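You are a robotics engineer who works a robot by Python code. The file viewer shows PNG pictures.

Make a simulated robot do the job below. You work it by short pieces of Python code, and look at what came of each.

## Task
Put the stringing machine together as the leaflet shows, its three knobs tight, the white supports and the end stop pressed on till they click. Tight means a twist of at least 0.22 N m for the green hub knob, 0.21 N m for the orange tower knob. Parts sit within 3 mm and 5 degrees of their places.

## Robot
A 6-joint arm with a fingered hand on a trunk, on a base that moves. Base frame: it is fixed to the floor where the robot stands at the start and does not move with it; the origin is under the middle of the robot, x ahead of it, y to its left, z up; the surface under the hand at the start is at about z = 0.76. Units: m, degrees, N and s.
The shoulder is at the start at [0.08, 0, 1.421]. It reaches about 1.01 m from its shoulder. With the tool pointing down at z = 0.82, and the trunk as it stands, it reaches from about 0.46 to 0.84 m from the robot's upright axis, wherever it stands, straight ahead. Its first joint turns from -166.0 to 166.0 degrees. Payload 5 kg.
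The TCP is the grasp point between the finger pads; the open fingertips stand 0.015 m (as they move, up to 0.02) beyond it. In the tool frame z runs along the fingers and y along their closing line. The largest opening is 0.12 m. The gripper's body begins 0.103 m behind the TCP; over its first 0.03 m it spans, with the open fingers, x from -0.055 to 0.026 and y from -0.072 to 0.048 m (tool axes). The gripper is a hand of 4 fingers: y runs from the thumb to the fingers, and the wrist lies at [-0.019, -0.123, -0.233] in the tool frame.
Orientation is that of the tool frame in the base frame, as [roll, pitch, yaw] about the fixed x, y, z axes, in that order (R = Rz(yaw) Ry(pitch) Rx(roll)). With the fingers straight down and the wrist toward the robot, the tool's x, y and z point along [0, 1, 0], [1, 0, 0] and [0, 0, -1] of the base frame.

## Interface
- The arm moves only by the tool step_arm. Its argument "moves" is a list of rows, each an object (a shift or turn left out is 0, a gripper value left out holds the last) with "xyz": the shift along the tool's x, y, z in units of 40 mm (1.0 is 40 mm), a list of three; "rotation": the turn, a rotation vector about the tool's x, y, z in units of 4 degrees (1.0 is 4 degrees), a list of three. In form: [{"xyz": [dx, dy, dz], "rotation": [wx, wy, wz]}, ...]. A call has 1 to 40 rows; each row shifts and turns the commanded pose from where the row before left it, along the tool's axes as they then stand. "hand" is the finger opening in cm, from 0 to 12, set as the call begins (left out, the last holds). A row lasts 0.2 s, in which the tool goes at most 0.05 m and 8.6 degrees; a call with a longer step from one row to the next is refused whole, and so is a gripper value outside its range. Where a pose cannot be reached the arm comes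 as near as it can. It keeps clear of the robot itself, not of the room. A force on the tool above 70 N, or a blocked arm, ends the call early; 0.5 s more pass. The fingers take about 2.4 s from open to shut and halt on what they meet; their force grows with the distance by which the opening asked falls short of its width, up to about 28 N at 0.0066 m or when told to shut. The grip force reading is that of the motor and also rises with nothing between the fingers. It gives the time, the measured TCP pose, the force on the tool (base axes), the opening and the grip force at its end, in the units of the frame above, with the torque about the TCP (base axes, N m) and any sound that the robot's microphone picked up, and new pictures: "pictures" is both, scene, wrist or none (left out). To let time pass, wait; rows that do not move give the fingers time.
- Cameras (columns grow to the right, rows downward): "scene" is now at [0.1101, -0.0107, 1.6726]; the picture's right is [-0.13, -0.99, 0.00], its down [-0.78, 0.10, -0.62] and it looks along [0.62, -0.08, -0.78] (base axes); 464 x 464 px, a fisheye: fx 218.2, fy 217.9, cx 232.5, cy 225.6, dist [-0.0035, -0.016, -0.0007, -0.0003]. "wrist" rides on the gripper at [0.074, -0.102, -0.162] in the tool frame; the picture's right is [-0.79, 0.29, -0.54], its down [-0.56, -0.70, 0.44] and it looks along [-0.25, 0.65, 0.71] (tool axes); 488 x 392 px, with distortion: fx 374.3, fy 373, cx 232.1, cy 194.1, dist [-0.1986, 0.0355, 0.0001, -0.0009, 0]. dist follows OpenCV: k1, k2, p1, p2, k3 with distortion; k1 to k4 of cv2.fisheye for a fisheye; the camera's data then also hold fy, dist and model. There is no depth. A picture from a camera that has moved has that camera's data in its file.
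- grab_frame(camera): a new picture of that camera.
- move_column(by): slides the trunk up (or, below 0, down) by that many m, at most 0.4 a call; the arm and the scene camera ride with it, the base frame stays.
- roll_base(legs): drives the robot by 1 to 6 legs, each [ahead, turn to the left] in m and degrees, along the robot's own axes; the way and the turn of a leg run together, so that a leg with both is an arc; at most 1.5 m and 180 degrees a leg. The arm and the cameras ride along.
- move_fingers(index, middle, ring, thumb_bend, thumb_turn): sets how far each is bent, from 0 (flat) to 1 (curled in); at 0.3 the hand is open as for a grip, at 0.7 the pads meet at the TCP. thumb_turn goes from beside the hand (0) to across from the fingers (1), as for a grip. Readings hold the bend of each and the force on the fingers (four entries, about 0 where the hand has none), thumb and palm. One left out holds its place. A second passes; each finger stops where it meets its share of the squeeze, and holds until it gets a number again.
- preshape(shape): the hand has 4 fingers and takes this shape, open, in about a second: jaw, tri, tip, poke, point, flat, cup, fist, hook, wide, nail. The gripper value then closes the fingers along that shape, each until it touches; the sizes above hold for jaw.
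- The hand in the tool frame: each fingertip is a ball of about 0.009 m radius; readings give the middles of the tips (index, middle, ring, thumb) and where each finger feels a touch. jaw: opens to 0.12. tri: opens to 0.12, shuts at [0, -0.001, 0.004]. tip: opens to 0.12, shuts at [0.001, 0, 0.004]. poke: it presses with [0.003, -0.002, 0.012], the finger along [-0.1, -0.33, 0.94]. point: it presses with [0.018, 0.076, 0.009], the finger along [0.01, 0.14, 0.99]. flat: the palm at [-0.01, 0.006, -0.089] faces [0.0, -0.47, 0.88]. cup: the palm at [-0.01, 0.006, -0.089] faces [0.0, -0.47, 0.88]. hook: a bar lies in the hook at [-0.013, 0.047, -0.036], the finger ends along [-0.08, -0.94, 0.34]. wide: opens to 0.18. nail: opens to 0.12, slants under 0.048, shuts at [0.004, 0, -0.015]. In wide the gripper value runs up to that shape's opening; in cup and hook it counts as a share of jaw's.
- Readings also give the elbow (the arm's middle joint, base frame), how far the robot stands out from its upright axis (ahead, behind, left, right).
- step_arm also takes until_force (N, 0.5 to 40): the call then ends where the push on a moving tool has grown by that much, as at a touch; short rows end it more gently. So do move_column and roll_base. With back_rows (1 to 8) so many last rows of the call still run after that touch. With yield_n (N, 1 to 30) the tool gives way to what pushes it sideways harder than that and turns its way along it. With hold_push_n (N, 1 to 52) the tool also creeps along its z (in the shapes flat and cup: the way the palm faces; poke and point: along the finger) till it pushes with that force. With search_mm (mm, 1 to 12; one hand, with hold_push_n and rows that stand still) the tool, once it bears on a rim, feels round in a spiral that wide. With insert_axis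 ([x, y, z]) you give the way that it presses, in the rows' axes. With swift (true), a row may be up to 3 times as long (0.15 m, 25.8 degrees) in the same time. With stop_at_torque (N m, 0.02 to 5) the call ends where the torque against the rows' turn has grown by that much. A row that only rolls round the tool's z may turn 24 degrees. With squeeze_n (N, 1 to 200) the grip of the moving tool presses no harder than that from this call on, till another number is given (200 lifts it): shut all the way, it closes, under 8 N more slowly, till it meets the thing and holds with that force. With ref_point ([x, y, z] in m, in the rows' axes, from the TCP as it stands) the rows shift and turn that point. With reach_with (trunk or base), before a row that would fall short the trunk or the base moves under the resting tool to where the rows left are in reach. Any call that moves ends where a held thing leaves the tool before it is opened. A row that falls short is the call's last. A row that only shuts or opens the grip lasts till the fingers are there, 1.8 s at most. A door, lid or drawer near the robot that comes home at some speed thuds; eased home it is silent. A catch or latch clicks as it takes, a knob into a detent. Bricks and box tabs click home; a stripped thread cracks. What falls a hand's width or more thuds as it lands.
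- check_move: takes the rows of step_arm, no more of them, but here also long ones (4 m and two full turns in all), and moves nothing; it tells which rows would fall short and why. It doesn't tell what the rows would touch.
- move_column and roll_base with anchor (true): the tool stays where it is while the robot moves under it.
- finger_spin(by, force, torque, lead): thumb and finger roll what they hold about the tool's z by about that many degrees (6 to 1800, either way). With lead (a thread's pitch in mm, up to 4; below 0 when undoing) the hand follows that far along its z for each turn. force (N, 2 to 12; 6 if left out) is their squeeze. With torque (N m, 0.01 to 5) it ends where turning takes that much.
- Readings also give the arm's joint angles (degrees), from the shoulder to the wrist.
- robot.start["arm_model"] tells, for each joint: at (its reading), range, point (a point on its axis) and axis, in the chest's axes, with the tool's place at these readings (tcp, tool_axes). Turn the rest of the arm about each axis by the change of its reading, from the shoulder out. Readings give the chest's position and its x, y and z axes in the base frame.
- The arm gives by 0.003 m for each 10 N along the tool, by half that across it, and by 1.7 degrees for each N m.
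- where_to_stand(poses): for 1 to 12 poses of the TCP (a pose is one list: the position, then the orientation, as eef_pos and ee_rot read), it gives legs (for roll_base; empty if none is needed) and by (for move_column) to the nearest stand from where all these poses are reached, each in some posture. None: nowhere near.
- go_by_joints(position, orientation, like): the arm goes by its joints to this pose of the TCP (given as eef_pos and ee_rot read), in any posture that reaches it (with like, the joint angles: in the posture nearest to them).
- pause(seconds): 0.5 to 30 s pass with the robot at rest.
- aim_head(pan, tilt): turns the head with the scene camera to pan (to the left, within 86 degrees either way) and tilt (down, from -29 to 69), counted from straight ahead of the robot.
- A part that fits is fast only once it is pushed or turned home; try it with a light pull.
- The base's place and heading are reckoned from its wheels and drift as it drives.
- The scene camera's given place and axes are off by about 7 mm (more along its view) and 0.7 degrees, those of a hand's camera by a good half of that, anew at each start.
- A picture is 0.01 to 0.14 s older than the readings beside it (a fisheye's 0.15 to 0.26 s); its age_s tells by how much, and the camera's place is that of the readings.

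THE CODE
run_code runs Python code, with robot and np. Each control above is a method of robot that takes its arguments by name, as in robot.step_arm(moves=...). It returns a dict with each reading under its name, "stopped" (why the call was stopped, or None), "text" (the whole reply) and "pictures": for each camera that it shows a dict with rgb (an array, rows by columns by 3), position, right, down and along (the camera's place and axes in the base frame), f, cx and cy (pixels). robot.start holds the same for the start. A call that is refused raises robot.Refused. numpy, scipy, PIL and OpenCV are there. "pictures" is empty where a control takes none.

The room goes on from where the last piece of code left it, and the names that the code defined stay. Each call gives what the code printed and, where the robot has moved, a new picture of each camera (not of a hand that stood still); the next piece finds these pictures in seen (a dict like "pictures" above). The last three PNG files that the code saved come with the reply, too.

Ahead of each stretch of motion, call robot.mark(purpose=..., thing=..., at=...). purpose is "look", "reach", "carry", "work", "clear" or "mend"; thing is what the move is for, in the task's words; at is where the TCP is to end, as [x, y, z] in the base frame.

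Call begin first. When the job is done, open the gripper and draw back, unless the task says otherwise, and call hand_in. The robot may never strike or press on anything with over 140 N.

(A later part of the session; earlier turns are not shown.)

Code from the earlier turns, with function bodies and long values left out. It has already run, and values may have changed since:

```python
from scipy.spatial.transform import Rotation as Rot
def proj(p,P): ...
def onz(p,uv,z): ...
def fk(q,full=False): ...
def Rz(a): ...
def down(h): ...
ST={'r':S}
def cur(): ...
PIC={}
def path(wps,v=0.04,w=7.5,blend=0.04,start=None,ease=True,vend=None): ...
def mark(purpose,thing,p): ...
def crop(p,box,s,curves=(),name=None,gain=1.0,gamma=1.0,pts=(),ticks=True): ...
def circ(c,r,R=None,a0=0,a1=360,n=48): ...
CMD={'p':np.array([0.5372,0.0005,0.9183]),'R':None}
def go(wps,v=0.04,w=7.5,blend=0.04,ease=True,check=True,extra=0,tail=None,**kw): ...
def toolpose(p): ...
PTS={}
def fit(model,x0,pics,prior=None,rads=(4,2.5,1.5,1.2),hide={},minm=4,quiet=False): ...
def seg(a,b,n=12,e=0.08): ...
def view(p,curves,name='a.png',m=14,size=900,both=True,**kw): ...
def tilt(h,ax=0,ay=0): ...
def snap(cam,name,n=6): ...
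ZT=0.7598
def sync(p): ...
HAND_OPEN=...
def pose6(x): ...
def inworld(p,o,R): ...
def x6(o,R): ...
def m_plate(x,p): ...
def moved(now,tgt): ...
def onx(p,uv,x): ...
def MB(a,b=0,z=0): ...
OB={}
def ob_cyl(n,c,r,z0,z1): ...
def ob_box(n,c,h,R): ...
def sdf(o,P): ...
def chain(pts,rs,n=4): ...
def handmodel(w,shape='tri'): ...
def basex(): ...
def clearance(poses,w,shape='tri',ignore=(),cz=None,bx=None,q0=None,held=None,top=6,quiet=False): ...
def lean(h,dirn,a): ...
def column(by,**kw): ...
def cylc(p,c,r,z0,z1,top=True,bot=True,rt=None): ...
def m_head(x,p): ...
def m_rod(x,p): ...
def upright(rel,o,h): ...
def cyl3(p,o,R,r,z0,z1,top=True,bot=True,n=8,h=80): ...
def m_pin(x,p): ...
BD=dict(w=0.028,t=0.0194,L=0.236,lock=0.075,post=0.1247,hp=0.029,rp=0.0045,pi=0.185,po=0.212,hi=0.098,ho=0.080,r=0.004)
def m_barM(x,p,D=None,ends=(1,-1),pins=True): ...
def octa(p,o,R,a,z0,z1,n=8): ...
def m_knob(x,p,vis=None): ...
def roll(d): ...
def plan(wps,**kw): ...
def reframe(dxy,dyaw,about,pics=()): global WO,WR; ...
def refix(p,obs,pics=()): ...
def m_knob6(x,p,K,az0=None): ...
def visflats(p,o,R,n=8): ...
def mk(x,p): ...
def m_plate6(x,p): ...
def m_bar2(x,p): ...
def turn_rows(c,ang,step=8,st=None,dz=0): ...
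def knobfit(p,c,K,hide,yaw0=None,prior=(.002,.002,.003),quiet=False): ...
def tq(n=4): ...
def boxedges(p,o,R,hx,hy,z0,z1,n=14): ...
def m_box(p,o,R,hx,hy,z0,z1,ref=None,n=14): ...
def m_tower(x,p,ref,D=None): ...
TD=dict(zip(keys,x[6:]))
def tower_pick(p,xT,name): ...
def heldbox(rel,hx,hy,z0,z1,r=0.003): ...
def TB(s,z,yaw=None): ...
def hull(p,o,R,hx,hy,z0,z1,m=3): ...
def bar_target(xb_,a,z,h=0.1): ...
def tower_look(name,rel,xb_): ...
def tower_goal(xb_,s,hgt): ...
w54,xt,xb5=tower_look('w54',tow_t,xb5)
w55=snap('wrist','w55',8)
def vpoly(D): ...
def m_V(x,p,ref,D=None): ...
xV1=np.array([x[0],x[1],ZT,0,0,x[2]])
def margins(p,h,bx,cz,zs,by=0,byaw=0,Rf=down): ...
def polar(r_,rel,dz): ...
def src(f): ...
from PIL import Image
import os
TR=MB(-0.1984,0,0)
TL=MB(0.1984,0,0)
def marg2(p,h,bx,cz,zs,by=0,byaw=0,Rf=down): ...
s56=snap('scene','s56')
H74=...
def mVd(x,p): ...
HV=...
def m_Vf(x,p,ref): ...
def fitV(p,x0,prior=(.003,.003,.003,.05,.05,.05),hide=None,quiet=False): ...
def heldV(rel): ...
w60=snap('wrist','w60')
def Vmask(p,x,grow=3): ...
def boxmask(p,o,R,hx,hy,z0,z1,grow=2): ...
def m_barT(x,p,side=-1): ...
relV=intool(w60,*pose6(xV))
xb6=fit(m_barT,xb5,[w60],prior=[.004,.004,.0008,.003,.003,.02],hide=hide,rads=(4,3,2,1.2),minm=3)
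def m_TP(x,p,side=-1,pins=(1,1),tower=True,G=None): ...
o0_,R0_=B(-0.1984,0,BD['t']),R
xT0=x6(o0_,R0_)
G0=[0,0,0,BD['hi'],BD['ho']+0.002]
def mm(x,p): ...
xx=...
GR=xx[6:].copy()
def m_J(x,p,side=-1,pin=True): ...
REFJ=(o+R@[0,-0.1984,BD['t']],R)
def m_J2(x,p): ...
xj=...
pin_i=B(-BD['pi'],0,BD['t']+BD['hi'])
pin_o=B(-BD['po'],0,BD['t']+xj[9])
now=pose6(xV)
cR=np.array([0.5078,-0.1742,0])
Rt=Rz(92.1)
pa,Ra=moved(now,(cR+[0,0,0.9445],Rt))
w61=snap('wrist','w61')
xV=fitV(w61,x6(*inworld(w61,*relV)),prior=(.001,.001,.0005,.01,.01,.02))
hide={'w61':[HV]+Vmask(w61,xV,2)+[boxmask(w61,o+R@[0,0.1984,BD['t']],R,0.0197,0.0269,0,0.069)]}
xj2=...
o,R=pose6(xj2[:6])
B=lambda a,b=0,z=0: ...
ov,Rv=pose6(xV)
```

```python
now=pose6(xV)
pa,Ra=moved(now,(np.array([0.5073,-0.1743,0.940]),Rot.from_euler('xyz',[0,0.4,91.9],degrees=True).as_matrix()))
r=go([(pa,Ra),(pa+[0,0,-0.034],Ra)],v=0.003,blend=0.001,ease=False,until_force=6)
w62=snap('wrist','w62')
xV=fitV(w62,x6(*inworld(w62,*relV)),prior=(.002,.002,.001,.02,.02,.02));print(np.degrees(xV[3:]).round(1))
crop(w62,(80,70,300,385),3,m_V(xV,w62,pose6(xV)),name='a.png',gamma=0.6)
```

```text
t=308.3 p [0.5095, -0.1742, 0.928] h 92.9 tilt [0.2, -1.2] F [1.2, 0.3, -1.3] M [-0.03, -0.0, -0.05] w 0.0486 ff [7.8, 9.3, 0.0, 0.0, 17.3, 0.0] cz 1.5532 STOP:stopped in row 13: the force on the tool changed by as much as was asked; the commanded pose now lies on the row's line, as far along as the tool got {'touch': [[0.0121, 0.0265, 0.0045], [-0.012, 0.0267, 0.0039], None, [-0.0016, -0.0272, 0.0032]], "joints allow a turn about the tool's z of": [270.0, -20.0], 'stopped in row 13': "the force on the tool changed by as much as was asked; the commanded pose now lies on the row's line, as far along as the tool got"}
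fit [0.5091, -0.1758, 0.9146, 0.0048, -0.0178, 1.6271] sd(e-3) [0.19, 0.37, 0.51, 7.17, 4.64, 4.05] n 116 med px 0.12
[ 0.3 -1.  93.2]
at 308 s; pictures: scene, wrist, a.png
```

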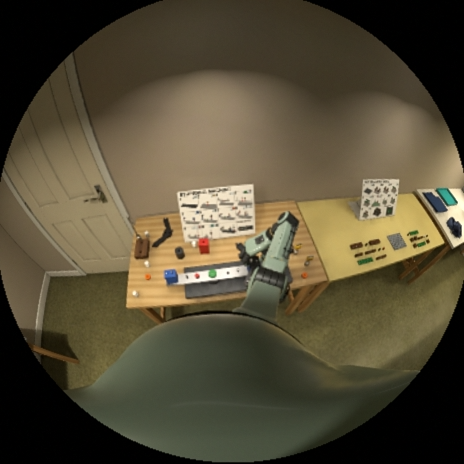

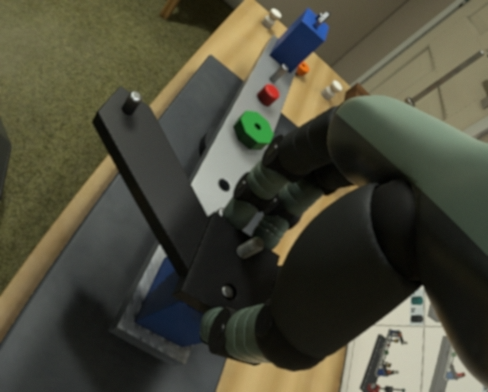

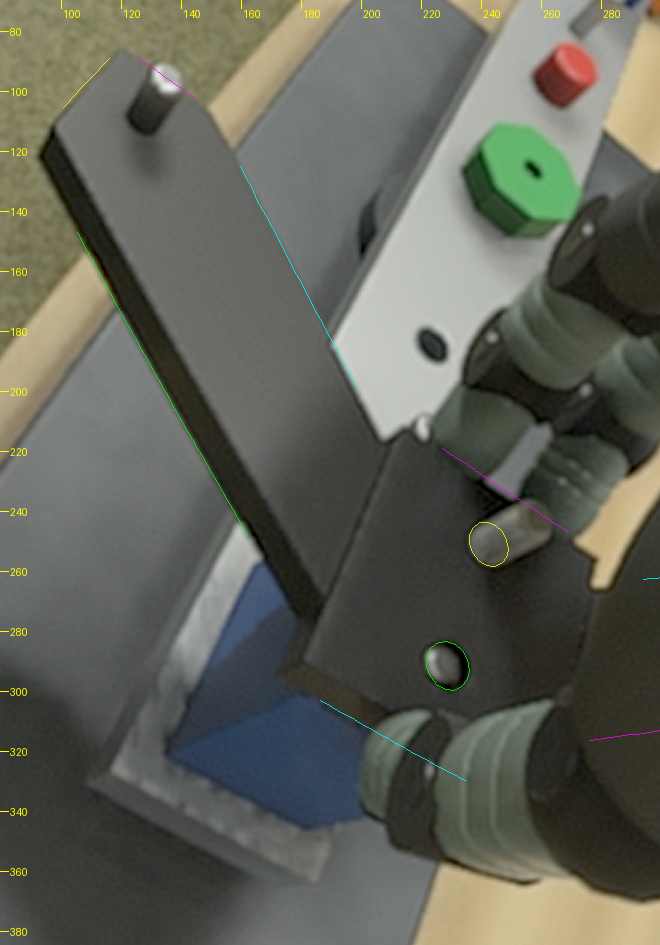

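```python
sync(w62)
p,R=cur()
pa,Ra=moved(pose6(xV),(np.array([0.5083,-0.1752,0.9105]),Rot.from_euler('xyz',[0,-0.2,92.4],degrees=True).as_matrix()))
r=go([(pa,Ra)],v=0.002,ease=False,extra=2)
w63=snap('wrist','w63')
xV=fitV(w63,x6(*inworld(w63,*relV)),prior=(.002,.002,.001,.02,.02,.02));print(np.degrees(xV[3:]).round(1))
crop(w63,(100,200,290,385),5,name='a.png',gamma=0.5)
```

```text
t=309.4 p [0.5089, -0.1743, 0.9276] h 92.5 tilt [0.2, -0.3] F [0.9, 0.1, 6.3] M [0.03, 0.01, 0.05] w 0.0475 ff [8.4, 9.0, 0.0, 0.1, 17.1, 0.1] cz 1.5541  {'mean force': [1.2, 0.2, 6.87], 'touch': [[0.0123, 0.0262, 0.0045], [-0.0123, 0.0266, 0.0043], None, [0.0001, -0.0272, 0.0032]], "joints allow a turn about the tool's z of": [260.0, -20.0]}
   read-cmd mm [0.5, -0.3, 3.9] deg [0.17, -0.19, 0.47]
fit [0.508, -0.1752, 0.9145, -0.0008, -0.0077, 1.6241] sd(e-3) [0.19, 0.38, 0.52, 7.48, 4.88, 4.09] n 115 med px 0.15
[-0.  -0.4 93.1]
at 309 s; pictures: scene, wrist, a.png
```

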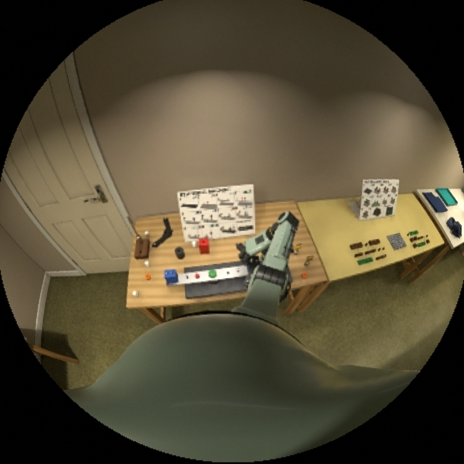

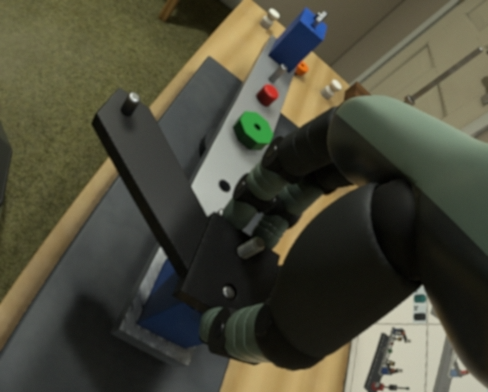

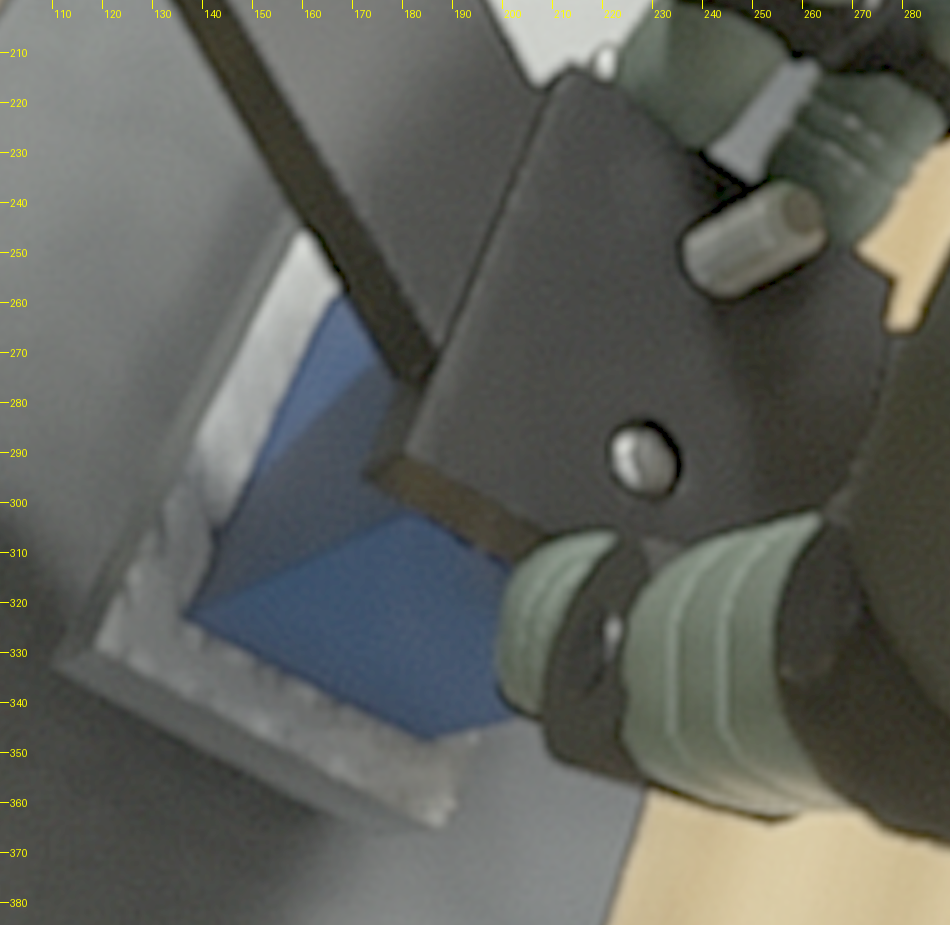

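```python
def ob_V(n,x):
    o,R=pose6(x)
    ob_box(n+'c',o+R@[0,0,0.0054],[0.027,0.025,0.0054],R)
    for s in(1,-1):
        a=np.array([0.002,s*0.025,0.0054]);b=np.array([0.056,s*0.108,0.0054]);d=b-a
        ob_box(n+'w%d'%s,o+R@((a+b)/2),[np.linalg.norm(d)/2+0.006,0.015,0.0054],R@Rz(np.degrees(np.arctan2(d[1],d[0]))))
        c=o+R@[0.0535,s*0.1,0];ob_cyl(n+'p%d'%s,c[:2],0.004,o[2],o[2]+0.024)
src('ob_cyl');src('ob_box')
xVR=xV.copy();xVR[2]=0.9125
ob_V('VR',xVR)
PV1=np.r_[xV1[:2],0];hV1=np.degrees(xV1[5])
for bx,cz in((0.12,1.31),(0.12,1.33),(0.14,1.33),(0.14,1.35)):
    m,q=marg2(PV1,hV1,bx,cz,(0.82,0.775));print(bx,cz,m,q.round(0))
    clearance([(PV1+[0,0,z],down(hV1)) for z in(0.82,0.8,0.775)],0.072,cz=cz,bx=bx,ignore=('table',),q0=q)
p0=CMD['p']+[0,0,0.003]
wps=[(p0+[0,0,0.055],down(91)),(np.array([0.56,-0.08,1.03]),down(80)),(PV1+[-0.2,0,0.82+0.235],down(hV1))]
poses=path(wps,0.04,7.5,0.04,start=(p0,CMD['R']))
clearance(poses,0.072);print(len(poses))
```

```text
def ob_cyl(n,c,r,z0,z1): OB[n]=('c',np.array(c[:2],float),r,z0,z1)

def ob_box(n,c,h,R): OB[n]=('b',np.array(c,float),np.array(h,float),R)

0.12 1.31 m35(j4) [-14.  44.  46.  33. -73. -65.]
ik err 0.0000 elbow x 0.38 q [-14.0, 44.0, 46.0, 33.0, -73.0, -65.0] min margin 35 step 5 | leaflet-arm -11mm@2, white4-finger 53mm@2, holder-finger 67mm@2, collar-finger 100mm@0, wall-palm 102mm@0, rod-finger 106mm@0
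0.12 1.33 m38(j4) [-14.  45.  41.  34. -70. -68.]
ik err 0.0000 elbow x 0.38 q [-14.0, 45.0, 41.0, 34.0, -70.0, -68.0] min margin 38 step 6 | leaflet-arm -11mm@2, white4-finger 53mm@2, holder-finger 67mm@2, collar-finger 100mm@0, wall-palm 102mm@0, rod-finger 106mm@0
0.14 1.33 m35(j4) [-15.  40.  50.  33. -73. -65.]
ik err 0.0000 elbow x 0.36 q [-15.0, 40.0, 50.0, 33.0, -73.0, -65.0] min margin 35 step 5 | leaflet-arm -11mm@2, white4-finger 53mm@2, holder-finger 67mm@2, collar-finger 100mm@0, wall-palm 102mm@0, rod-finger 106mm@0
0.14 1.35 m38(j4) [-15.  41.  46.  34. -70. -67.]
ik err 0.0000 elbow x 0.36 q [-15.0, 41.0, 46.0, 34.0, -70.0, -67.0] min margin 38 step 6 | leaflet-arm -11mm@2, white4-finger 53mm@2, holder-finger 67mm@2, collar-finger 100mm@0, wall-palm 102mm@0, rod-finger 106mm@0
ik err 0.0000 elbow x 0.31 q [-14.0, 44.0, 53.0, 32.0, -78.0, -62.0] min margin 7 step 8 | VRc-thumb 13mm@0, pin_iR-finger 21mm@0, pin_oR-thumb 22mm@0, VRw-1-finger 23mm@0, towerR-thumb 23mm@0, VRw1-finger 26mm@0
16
at 309 s; pictures: none, as the robot has not moved
```

```python
ob=OB['leaflet'];print(ob)
c,h,Rl=ob[1],ob[2],ob[3]
cor=np.array([c+Rl@(h*[a,b,d]) for a in(1,-1) for b in(1,-1) for d in(1,-1)]);print(cor.round(3))
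m,q=marg2(PV1,hV1,0.12,1.31,(0.775,));pts=fk(q,True)[2]+[0.12,0,1.31];print(pts.round(3))
print(sdf(ob,pts).round(3))
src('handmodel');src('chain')
print([k for k in PTS.keys()])
cur_=[seg(cor[i],cor[j],12,0) for i in range(8) for j in range(i) if bin(i^j).count('1')==1]
crop(s56,(150,160,290,270),7,cur_,name='a.png')
crop(s56,(100,160,240,270),7,name='b.png')
```

```text
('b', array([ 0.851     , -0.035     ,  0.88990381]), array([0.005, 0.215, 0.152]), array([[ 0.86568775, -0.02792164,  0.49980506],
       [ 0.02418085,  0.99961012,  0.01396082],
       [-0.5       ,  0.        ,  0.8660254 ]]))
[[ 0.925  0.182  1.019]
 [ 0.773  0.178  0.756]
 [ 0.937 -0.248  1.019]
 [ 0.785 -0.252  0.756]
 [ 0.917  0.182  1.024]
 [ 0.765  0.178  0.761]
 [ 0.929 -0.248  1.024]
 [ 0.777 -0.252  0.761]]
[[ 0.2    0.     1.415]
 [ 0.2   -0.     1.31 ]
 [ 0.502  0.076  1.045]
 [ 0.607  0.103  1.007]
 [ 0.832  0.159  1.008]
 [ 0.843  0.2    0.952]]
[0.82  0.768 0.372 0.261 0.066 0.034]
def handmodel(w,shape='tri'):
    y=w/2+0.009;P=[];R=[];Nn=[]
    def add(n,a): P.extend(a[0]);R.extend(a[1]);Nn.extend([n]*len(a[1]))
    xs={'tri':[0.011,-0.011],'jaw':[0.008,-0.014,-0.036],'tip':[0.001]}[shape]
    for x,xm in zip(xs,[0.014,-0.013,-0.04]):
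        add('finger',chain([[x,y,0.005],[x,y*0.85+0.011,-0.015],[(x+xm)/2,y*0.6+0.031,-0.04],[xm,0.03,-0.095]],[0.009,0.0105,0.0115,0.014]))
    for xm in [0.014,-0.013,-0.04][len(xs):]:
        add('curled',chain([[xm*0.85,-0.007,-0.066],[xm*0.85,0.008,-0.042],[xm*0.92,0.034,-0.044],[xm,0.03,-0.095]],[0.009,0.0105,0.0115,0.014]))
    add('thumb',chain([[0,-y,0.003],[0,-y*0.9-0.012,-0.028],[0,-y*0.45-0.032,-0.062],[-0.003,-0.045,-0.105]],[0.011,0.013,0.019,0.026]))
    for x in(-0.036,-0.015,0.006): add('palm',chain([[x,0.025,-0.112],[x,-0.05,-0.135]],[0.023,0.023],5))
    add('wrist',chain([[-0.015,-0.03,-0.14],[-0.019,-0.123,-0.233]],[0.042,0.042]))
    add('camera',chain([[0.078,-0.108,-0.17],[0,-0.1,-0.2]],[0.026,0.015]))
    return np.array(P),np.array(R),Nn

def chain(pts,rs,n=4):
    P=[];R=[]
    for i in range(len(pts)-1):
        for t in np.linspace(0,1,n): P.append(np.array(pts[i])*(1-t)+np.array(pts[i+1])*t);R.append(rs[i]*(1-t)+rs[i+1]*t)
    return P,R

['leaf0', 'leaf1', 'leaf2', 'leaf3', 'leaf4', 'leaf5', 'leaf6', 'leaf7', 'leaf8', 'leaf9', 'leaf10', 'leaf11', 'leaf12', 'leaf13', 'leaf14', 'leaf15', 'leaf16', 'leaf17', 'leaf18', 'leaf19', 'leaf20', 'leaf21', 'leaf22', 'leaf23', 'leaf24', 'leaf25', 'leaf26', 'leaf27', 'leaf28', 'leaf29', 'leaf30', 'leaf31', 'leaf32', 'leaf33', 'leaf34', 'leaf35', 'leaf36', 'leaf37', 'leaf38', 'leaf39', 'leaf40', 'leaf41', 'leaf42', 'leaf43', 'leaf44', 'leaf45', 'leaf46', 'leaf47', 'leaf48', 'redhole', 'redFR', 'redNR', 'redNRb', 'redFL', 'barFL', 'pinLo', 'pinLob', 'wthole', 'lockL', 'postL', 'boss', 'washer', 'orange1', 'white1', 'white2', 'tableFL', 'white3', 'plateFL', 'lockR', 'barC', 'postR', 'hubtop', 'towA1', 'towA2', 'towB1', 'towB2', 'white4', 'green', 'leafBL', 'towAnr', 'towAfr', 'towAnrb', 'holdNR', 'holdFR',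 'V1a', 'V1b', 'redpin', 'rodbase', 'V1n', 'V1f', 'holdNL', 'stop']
at 309 s; pictures: a.png, b.png
```

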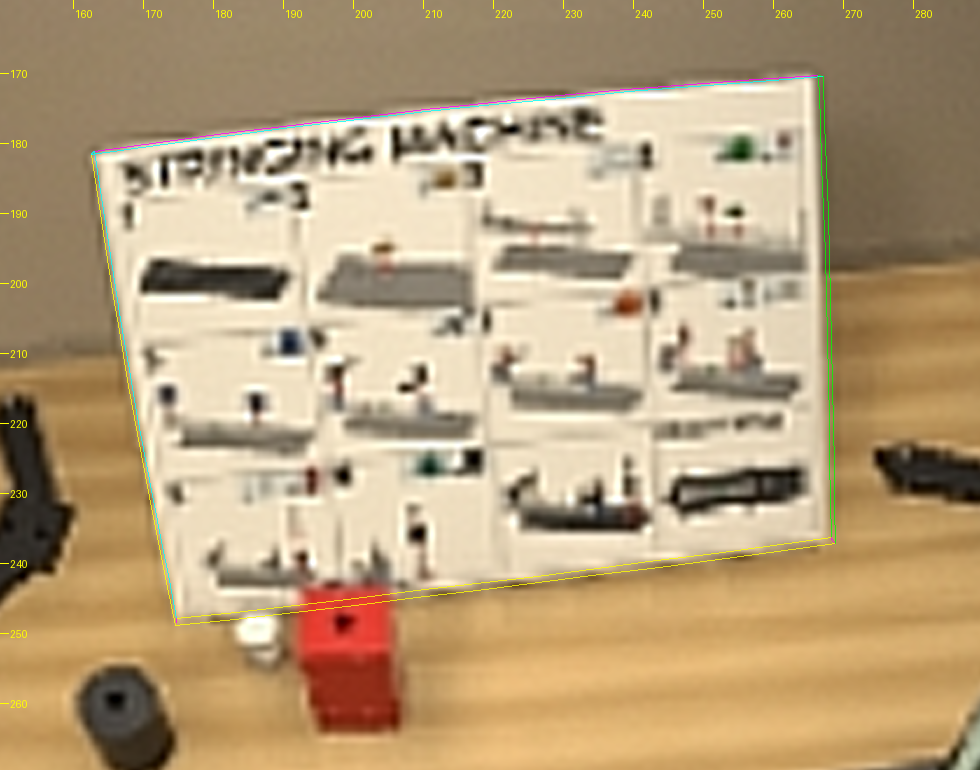

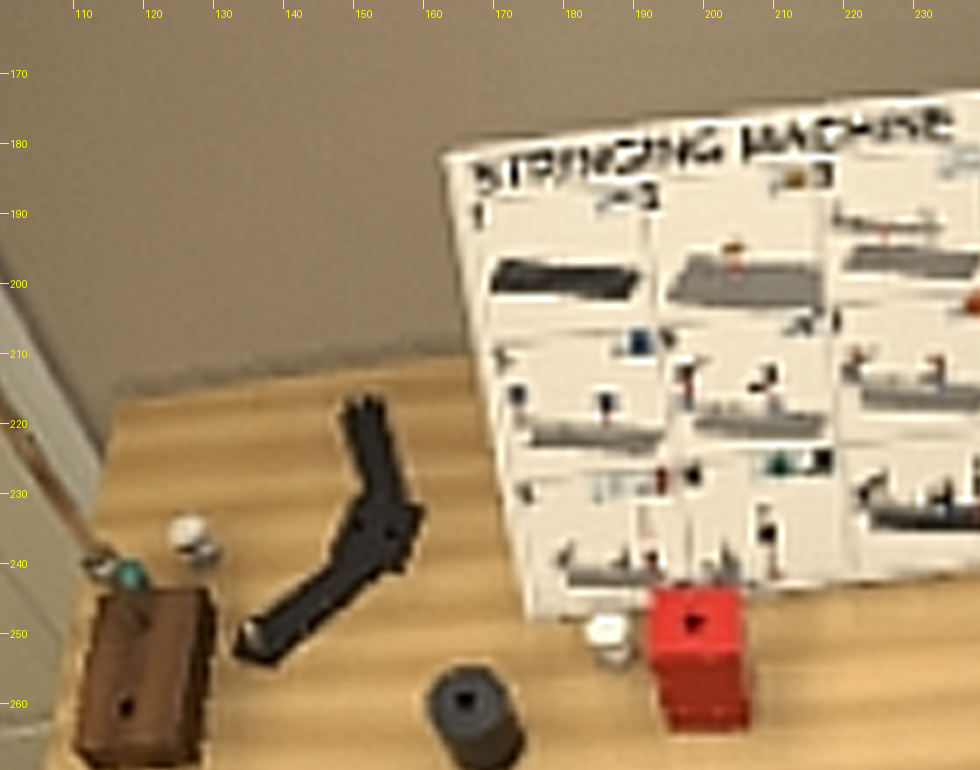

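```python
print([ (k,[kk for kk in PIC[k].keys()]) for k in ('s60',)])
def wristcurves(p,tp,Rt,rs=(0.03,0.04)):
    ax=np.array([0,0.6,0.8]);e1=np.array([1.,0,0]);e2=np.cross(ax,e1);Rw=np.c_[e1,e2,ax];out=[]
    for d in(0.04,0.07,0.10):
        c=np.array([-0.019,-0.123,-0.233])+ax*d
        out.append(circ(tp+Rt@c,0.035,Rt@Rw))
    return out
ims=[]
for sn,wn in(('s55','w55'),('s56','w56'),('s60','w60'),('s44','w44'),('s34','w34'),('s27','w27')):
    p=PIC[sn];tp,Rt=toolpose(PIC[wn]);u=proj(p,(tp+Rt@[-0.019,-0.075,-0.17])[None])[0];print(sn,tp.round(3),np.degrees(np.arctan2(Rt[1,1],Rt[0,1])).round(0),u.round(0))
    b=(int(u[0]-35),int(u[1]-30),int(u[0]+35),int(u[1]+40))
    crop(p,b,7,wristcurves(p,tp,Rt),name='t.png',gamma=0.75);a=np.array(Image.open('t.png').convert('RGB'))
    ims.append(a[:490,:490])
Image.fromarray(np.vstack([np.hstack(ims[:3]),np.hstack(ims[3:])])).save('a.png')
os.remove('t.png')
```

```text
[('s60', ['position', 'right', 'down', 'along', 'f', 'cx', 'cy', 'fy', 'dist', 'model', 'age_s', 'rgb', 'raw', 'tool', 'tips', 'cam', 'q', 'cmd', 'name', 'F', 'cz', 'pos0', 'R0'])]
s55 [ 0.559 -0.221  0.998] 3.0 [291. 225.]
s56 [ 0.8   -0.42   0.821] 12.0 [328. 207.]
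s60 [ 0.506 -0.175  0.971] 92.0 [276. 227.]
s44 [0.53  0.059 0.951] -31.0 [186. 253.]
s34 [0.658 0.1   0.935] 15.0 [193. 260.]
s27 [0.514 0.038 0.922] 5.0 [209. 261.]
at 309 s; pictures: a.png
```

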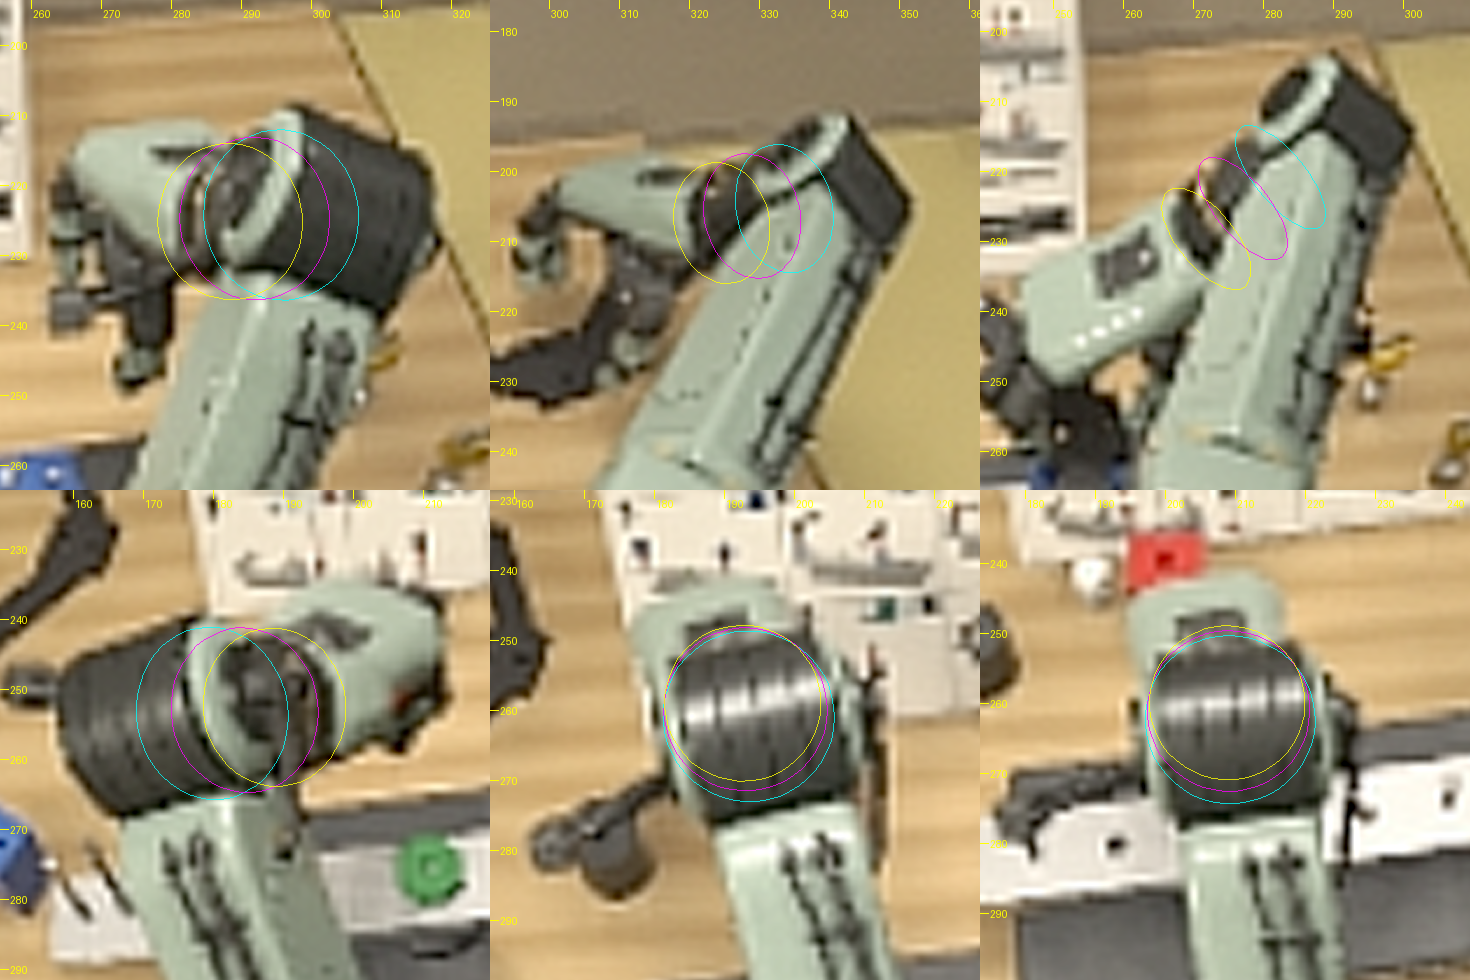

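```python
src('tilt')
for ay in(-3,-4,-5,4):
    Rg=tilt(hV1,0,ay);sh=Rg[:,0]*[1,1,0]*0.007
    m,q=marg2(PV1,hV1,0.12,1.31,(0.82,0.775))
    print('ay',ay,'wrist at',(PV1+sh+[0,0,0.775]+Rg@[-0.019,-0.123,-0.233]).round(3))
    clearance([(PV1+sh+[0,0,z],Rg) for z in(0.82,0.8,0.775)],0.072,cz=1.31,bx=0.12,ignore=('table',),q0=q)
    for bx in(-0.11,-0.125,-0.14):
        print('   place',bx,[marg2(TL+[0.007,0,0],-88.2,bx,1.555,(z,),Rf=lambda h:tilt(h,0,ay)) [0] for z in(0.925,0.96,0.98)],marg2(TL+[0.007,0,0],-88.2,bx,1.555,(0.925,),Rf=lambda h:tilt(h,0,ay))[1].round(0))
```

```text
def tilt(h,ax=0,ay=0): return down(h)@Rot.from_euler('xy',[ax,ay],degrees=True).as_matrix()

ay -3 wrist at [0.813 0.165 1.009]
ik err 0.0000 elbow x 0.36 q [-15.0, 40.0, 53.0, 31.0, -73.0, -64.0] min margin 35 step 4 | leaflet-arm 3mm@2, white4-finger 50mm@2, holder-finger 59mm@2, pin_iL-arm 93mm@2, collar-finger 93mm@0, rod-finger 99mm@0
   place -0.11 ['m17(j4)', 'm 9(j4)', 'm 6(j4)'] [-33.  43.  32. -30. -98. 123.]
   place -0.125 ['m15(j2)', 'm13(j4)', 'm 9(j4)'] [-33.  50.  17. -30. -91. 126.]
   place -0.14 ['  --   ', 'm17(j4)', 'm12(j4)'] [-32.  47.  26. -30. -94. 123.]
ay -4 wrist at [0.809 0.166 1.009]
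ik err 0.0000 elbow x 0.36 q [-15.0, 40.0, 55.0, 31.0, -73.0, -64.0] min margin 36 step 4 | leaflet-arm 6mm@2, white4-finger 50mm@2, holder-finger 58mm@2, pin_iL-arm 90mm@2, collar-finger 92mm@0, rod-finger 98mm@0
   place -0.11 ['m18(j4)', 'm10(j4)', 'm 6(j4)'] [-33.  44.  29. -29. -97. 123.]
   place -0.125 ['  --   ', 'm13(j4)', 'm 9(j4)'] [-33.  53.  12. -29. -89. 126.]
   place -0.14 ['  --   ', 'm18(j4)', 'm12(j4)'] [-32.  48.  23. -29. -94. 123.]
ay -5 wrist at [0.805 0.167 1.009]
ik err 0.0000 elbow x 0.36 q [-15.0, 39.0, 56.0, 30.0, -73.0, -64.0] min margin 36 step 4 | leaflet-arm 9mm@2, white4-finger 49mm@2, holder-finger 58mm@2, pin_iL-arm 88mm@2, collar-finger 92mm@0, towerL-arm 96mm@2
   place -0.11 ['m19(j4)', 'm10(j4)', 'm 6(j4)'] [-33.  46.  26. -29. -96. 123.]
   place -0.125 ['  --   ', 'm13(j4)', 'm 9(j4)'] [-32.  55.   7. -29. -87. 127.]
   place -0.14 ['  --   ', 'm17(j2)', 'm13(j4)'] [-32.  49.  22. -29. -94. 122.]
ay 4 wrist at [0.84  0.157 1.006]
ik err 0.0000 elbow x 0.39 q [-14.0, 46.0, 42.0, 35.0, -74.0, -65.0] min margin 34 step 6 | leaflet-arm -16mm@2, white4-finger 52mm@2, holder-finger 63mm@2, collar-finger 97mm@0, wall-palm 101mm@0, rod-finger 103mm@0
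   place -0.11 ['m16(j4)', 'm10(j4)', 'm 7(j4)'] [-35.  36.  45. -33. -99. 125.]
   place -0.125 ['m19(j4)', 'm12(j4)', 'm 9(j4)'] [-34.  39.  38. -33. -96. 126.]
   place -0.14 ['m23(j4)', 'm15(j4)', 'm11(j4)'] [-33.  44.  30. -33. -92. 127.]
at 309 s; pictures: none, as the robot has not moved
```

```python
mark('clear','black V-arm (right)',TR+[0,0,0.98])
go([(CMD['p']+[0,0,0.003],None)],ease=False,extra=2,hand=7.2)
w64=snap('wrist','w64')
Rg=tilt(hV1,0,-4);G1=PV1+Rg[:,0]*[1,1,0]*0.007
p0=CMD['p'].copy()
mark('reach','black V-arm (left)',G1+[0,0,0.775])
wps=[(p0+[0,0,0.055],down(91)),(np.array([0.56,-0.08,1.03]),down(80)),(G1+[-0.2,0,0.83+0.24],Rg)]
go(wps)
w65=snap('wrist','w65');s65=snap('scene','s65')
crop(w64,(80,70,300,385),3,name='a.png',gamma=0.6)
```

```text
t=310.5 p [0.5073, -0.1725, 0.9266] h 92.4 tilt [0.2, -0.2] F [0.4, 0.6, -0.5] M [-0.01, -0.03, -0.03] w 0.0631 ff [0.0, 0.0, 0.1, 0.0, 0.0, 0.1] cz 1.554  {'mean force': [0.94, -0.01, 0.62], "joints allow a turn about the tool's z of": [260.0, -20.0]}
   read-cmd mm [-1.2, 1.4, -0.1] deg [0.17, -0.09, 0.36]
t=314.3 p [0.6361, 0.2863, 1.0676] h 74.8 tilt [-1.2, -3.6] F [-0.3, -0.0, -0.3] M [-0.01, -0.0, 0.02] w 0.0715 ff [0.0, 0.0, 0.0, 0.0, 0.0, 0.0] cz 1.554  {"joints allow a turn about the tool's z of": [150.0, -30.0]}
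   read-cmd mm [-2.8, 1.3, -2.4] deg [-0.14, 0.25, 0.17]
at 314 s; pictures: scene, wrist, a.png
```

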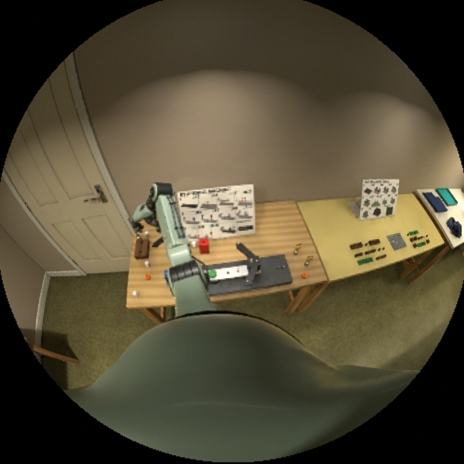

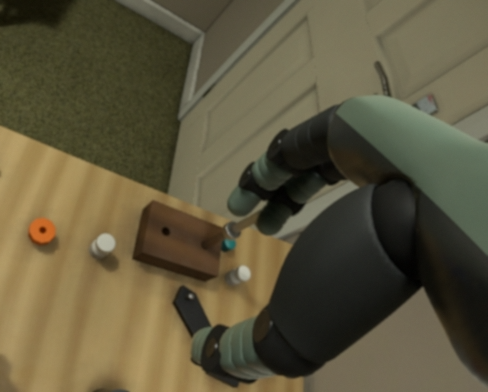

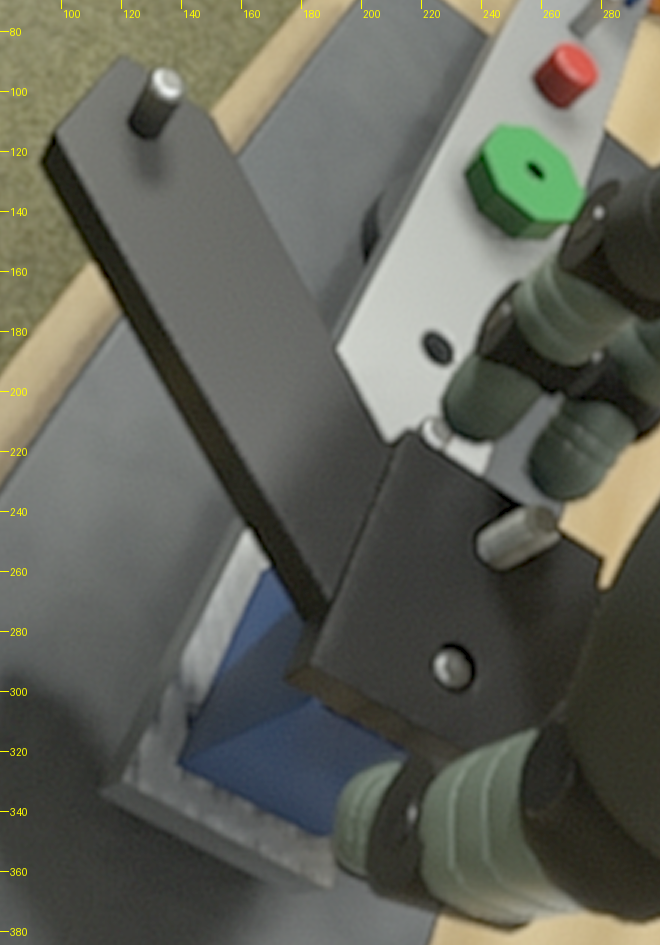

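```python
roll(0.2)
column(-0.235)
w66=snap('wrist','w66');s66=snap('scene','s66')
ref=pose6(xV1)
xa=fit(lambda x,p:m_V(np.r_[x[0],x[1],ZT,0,0,x[2]],p,ref),xV1[[0,1,5]],[w66],prior=[.005,.005,.05],hide={'w66':[H74]},rads=(6,4,2.5,1.5,1.2))
xV1b=np.r_[xa[0],xa[1],ZT,0,0,xa[2]]
view(w66,m_V(xV1b,w66,ref),'a.png',gamma=0.7)
crop(s66,(100,150,240,290),7,name='b.png')
print(np.degrees(xa[2]))
```

```text
t=316.6 p [0.8308, 0.2879, 1.0678] h 75.1 tilt [-1.0, -3.8] F [-0.2, -0.3, -0.2] M [0.04, -0.0, -0.03] w 0.0715 ff [0.0, 0.0, 0.0, 0.0, 0.0, 0.0] cz 1.5531  
base [1.1390e-01 1.2000e-03 1.5531e+00] [0.4041, 0.2657, -26.3]
t=319.9 p [0.8315, 0.2891, 0.8329] h 75.1 tilt [-1.0, -3.8] F [0.3, -0.8, -0.8] M [-0.03, -0.04, -0.05] w 0.0715 ff [0.1, 0.1, 0.0, 0.0, 0.0, 0.1] cz 1.3181  
   read-cmd mm [0.8, 1.2, 0.1]
fit [0.8451, 0.2841, 1.3037] sd(e-3) [0.06, 0.04, 0.75] n 165 med px 0.09
74.69508603286098
at 320 s; pictures: scene, wrist, a.png, b.png
```

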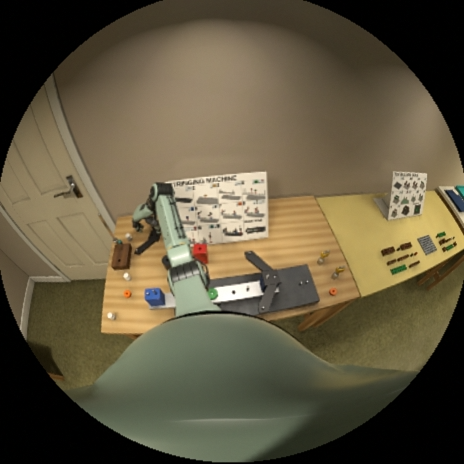

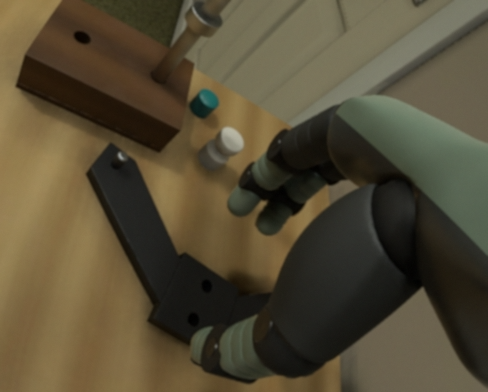

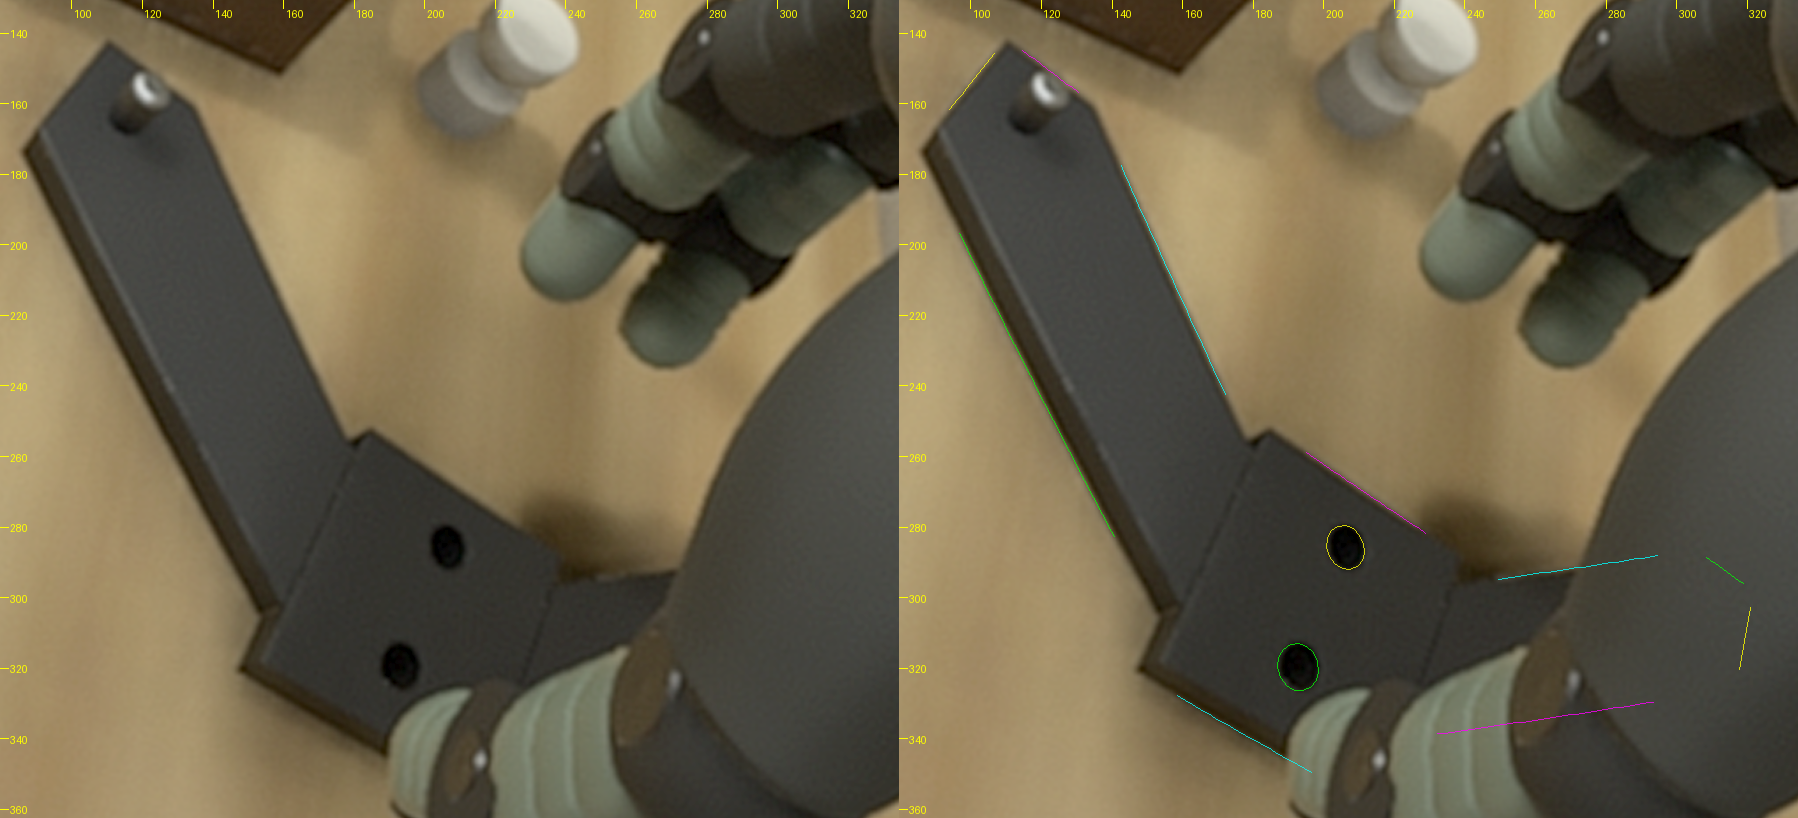

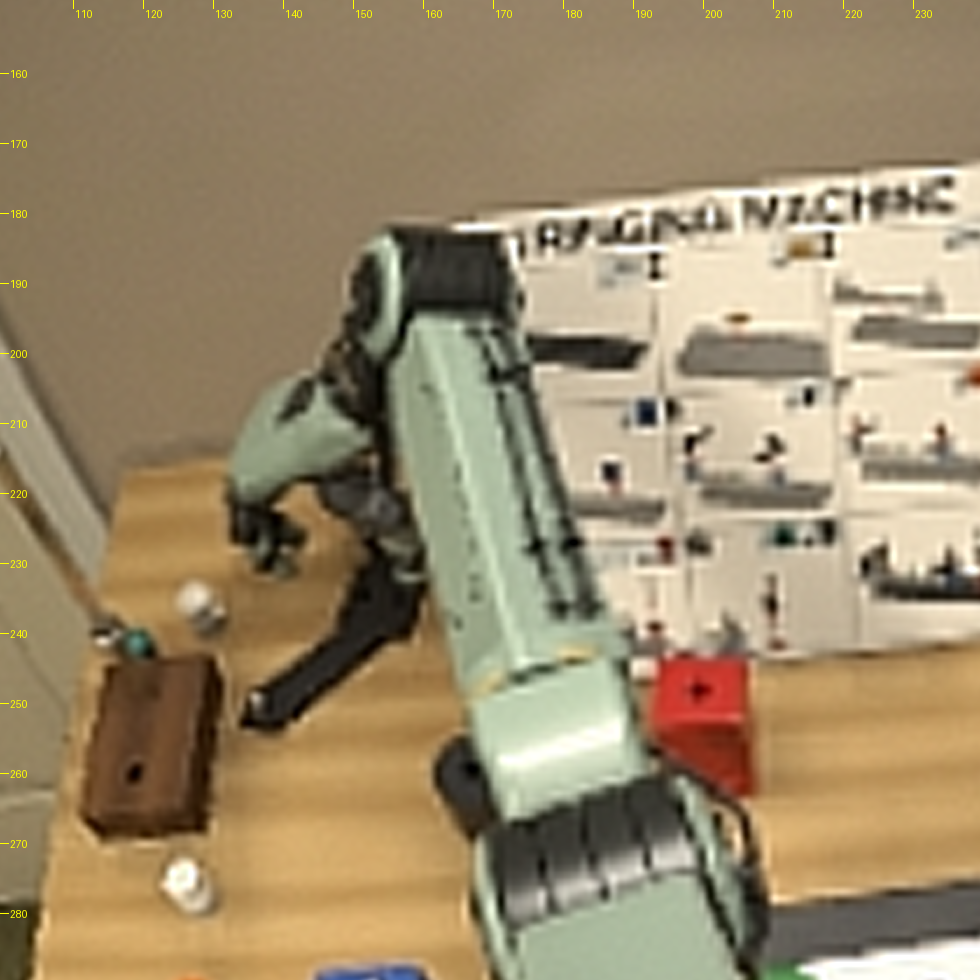

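```python
sync(w66)
xV1=xV1b;PV1=np.r_[xV1[:2],0];hV1=np.degrees(xV1[5])
Rg=tilt(hV1,-0.2,-3.7);G1=PV1+down(hV1)[:,0]*0.0068
go([(G1+[0,0,0.812],Rg)],v=0.015,hand=6.8)
r=go([(G1+[0,0,0.7715],Rg)],v=0.004,ease=True,until_force=3.5)
print({k:v for k,v in ST['r'].items() if 'tip' in k or 'touch' in k})
w67=snap('wrist','w67');s67=snap('scene','s67')
view(w67,m_V(xV1,w67,ref),'a.png',gamma=0.7)
crop(s67,(100,150,240,290),7,name='b.png')
```

```text
t=321.0 p [0.8387, 0.2854, 0.8118] h 75.0 tilt [-1.1, -3.7] F [-0.1, -0.4, 0.4] M [-0.02, -0.01, 0.01] w 0.0682 ff [0.1, 0.0, 0.0, 0.0, 0.0, 0.0] cz 1.3182  {"joints allow a turn about the tool's z of": [140.0, -30.0]}
   read-cmd mm [0.1, -0.5, -0.2] deg [-0.34, -0.11, 0.25]
t=324.1 p [0.8384, 0.2866, 0.7756] h 74.7 tilt [-0.7, -3.7] F [-0.2, -0.5, 0.1] M [0.06, -0.04, -0.01] w 0.0682 ff [0.5, 0.1, 0.0, 0.1, 0.1, 0.0] cz 1.3181 STOP:stopped in row 13: the force on the tool changed by as much as was asked; the commanded pose now lies on the row's line, as far along as the tool got {'touch': [[0.0156, 0.0461, 0.0155], None, None, None], "joints allow a turn about the tool's z of": [130.0, -20.0], 'stopped in row 13': "the force on the tool changed by as much as was asked; the commanded pose now lies on the row's line, as far along as the tool got"}
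{'fingertips': [[0.0109, 0.043, 0.0044], [-0.0112, 0.0431, 0.0054], [-0.0323, -0.0082, -0.0654], [-0.0002, -0.0435, 0.0034]], 'touch': [[0.0156, 0.0461, 0.0155], None, None, None]}
at 324 s; pictures: scene, wrist, a.png, b.png
```

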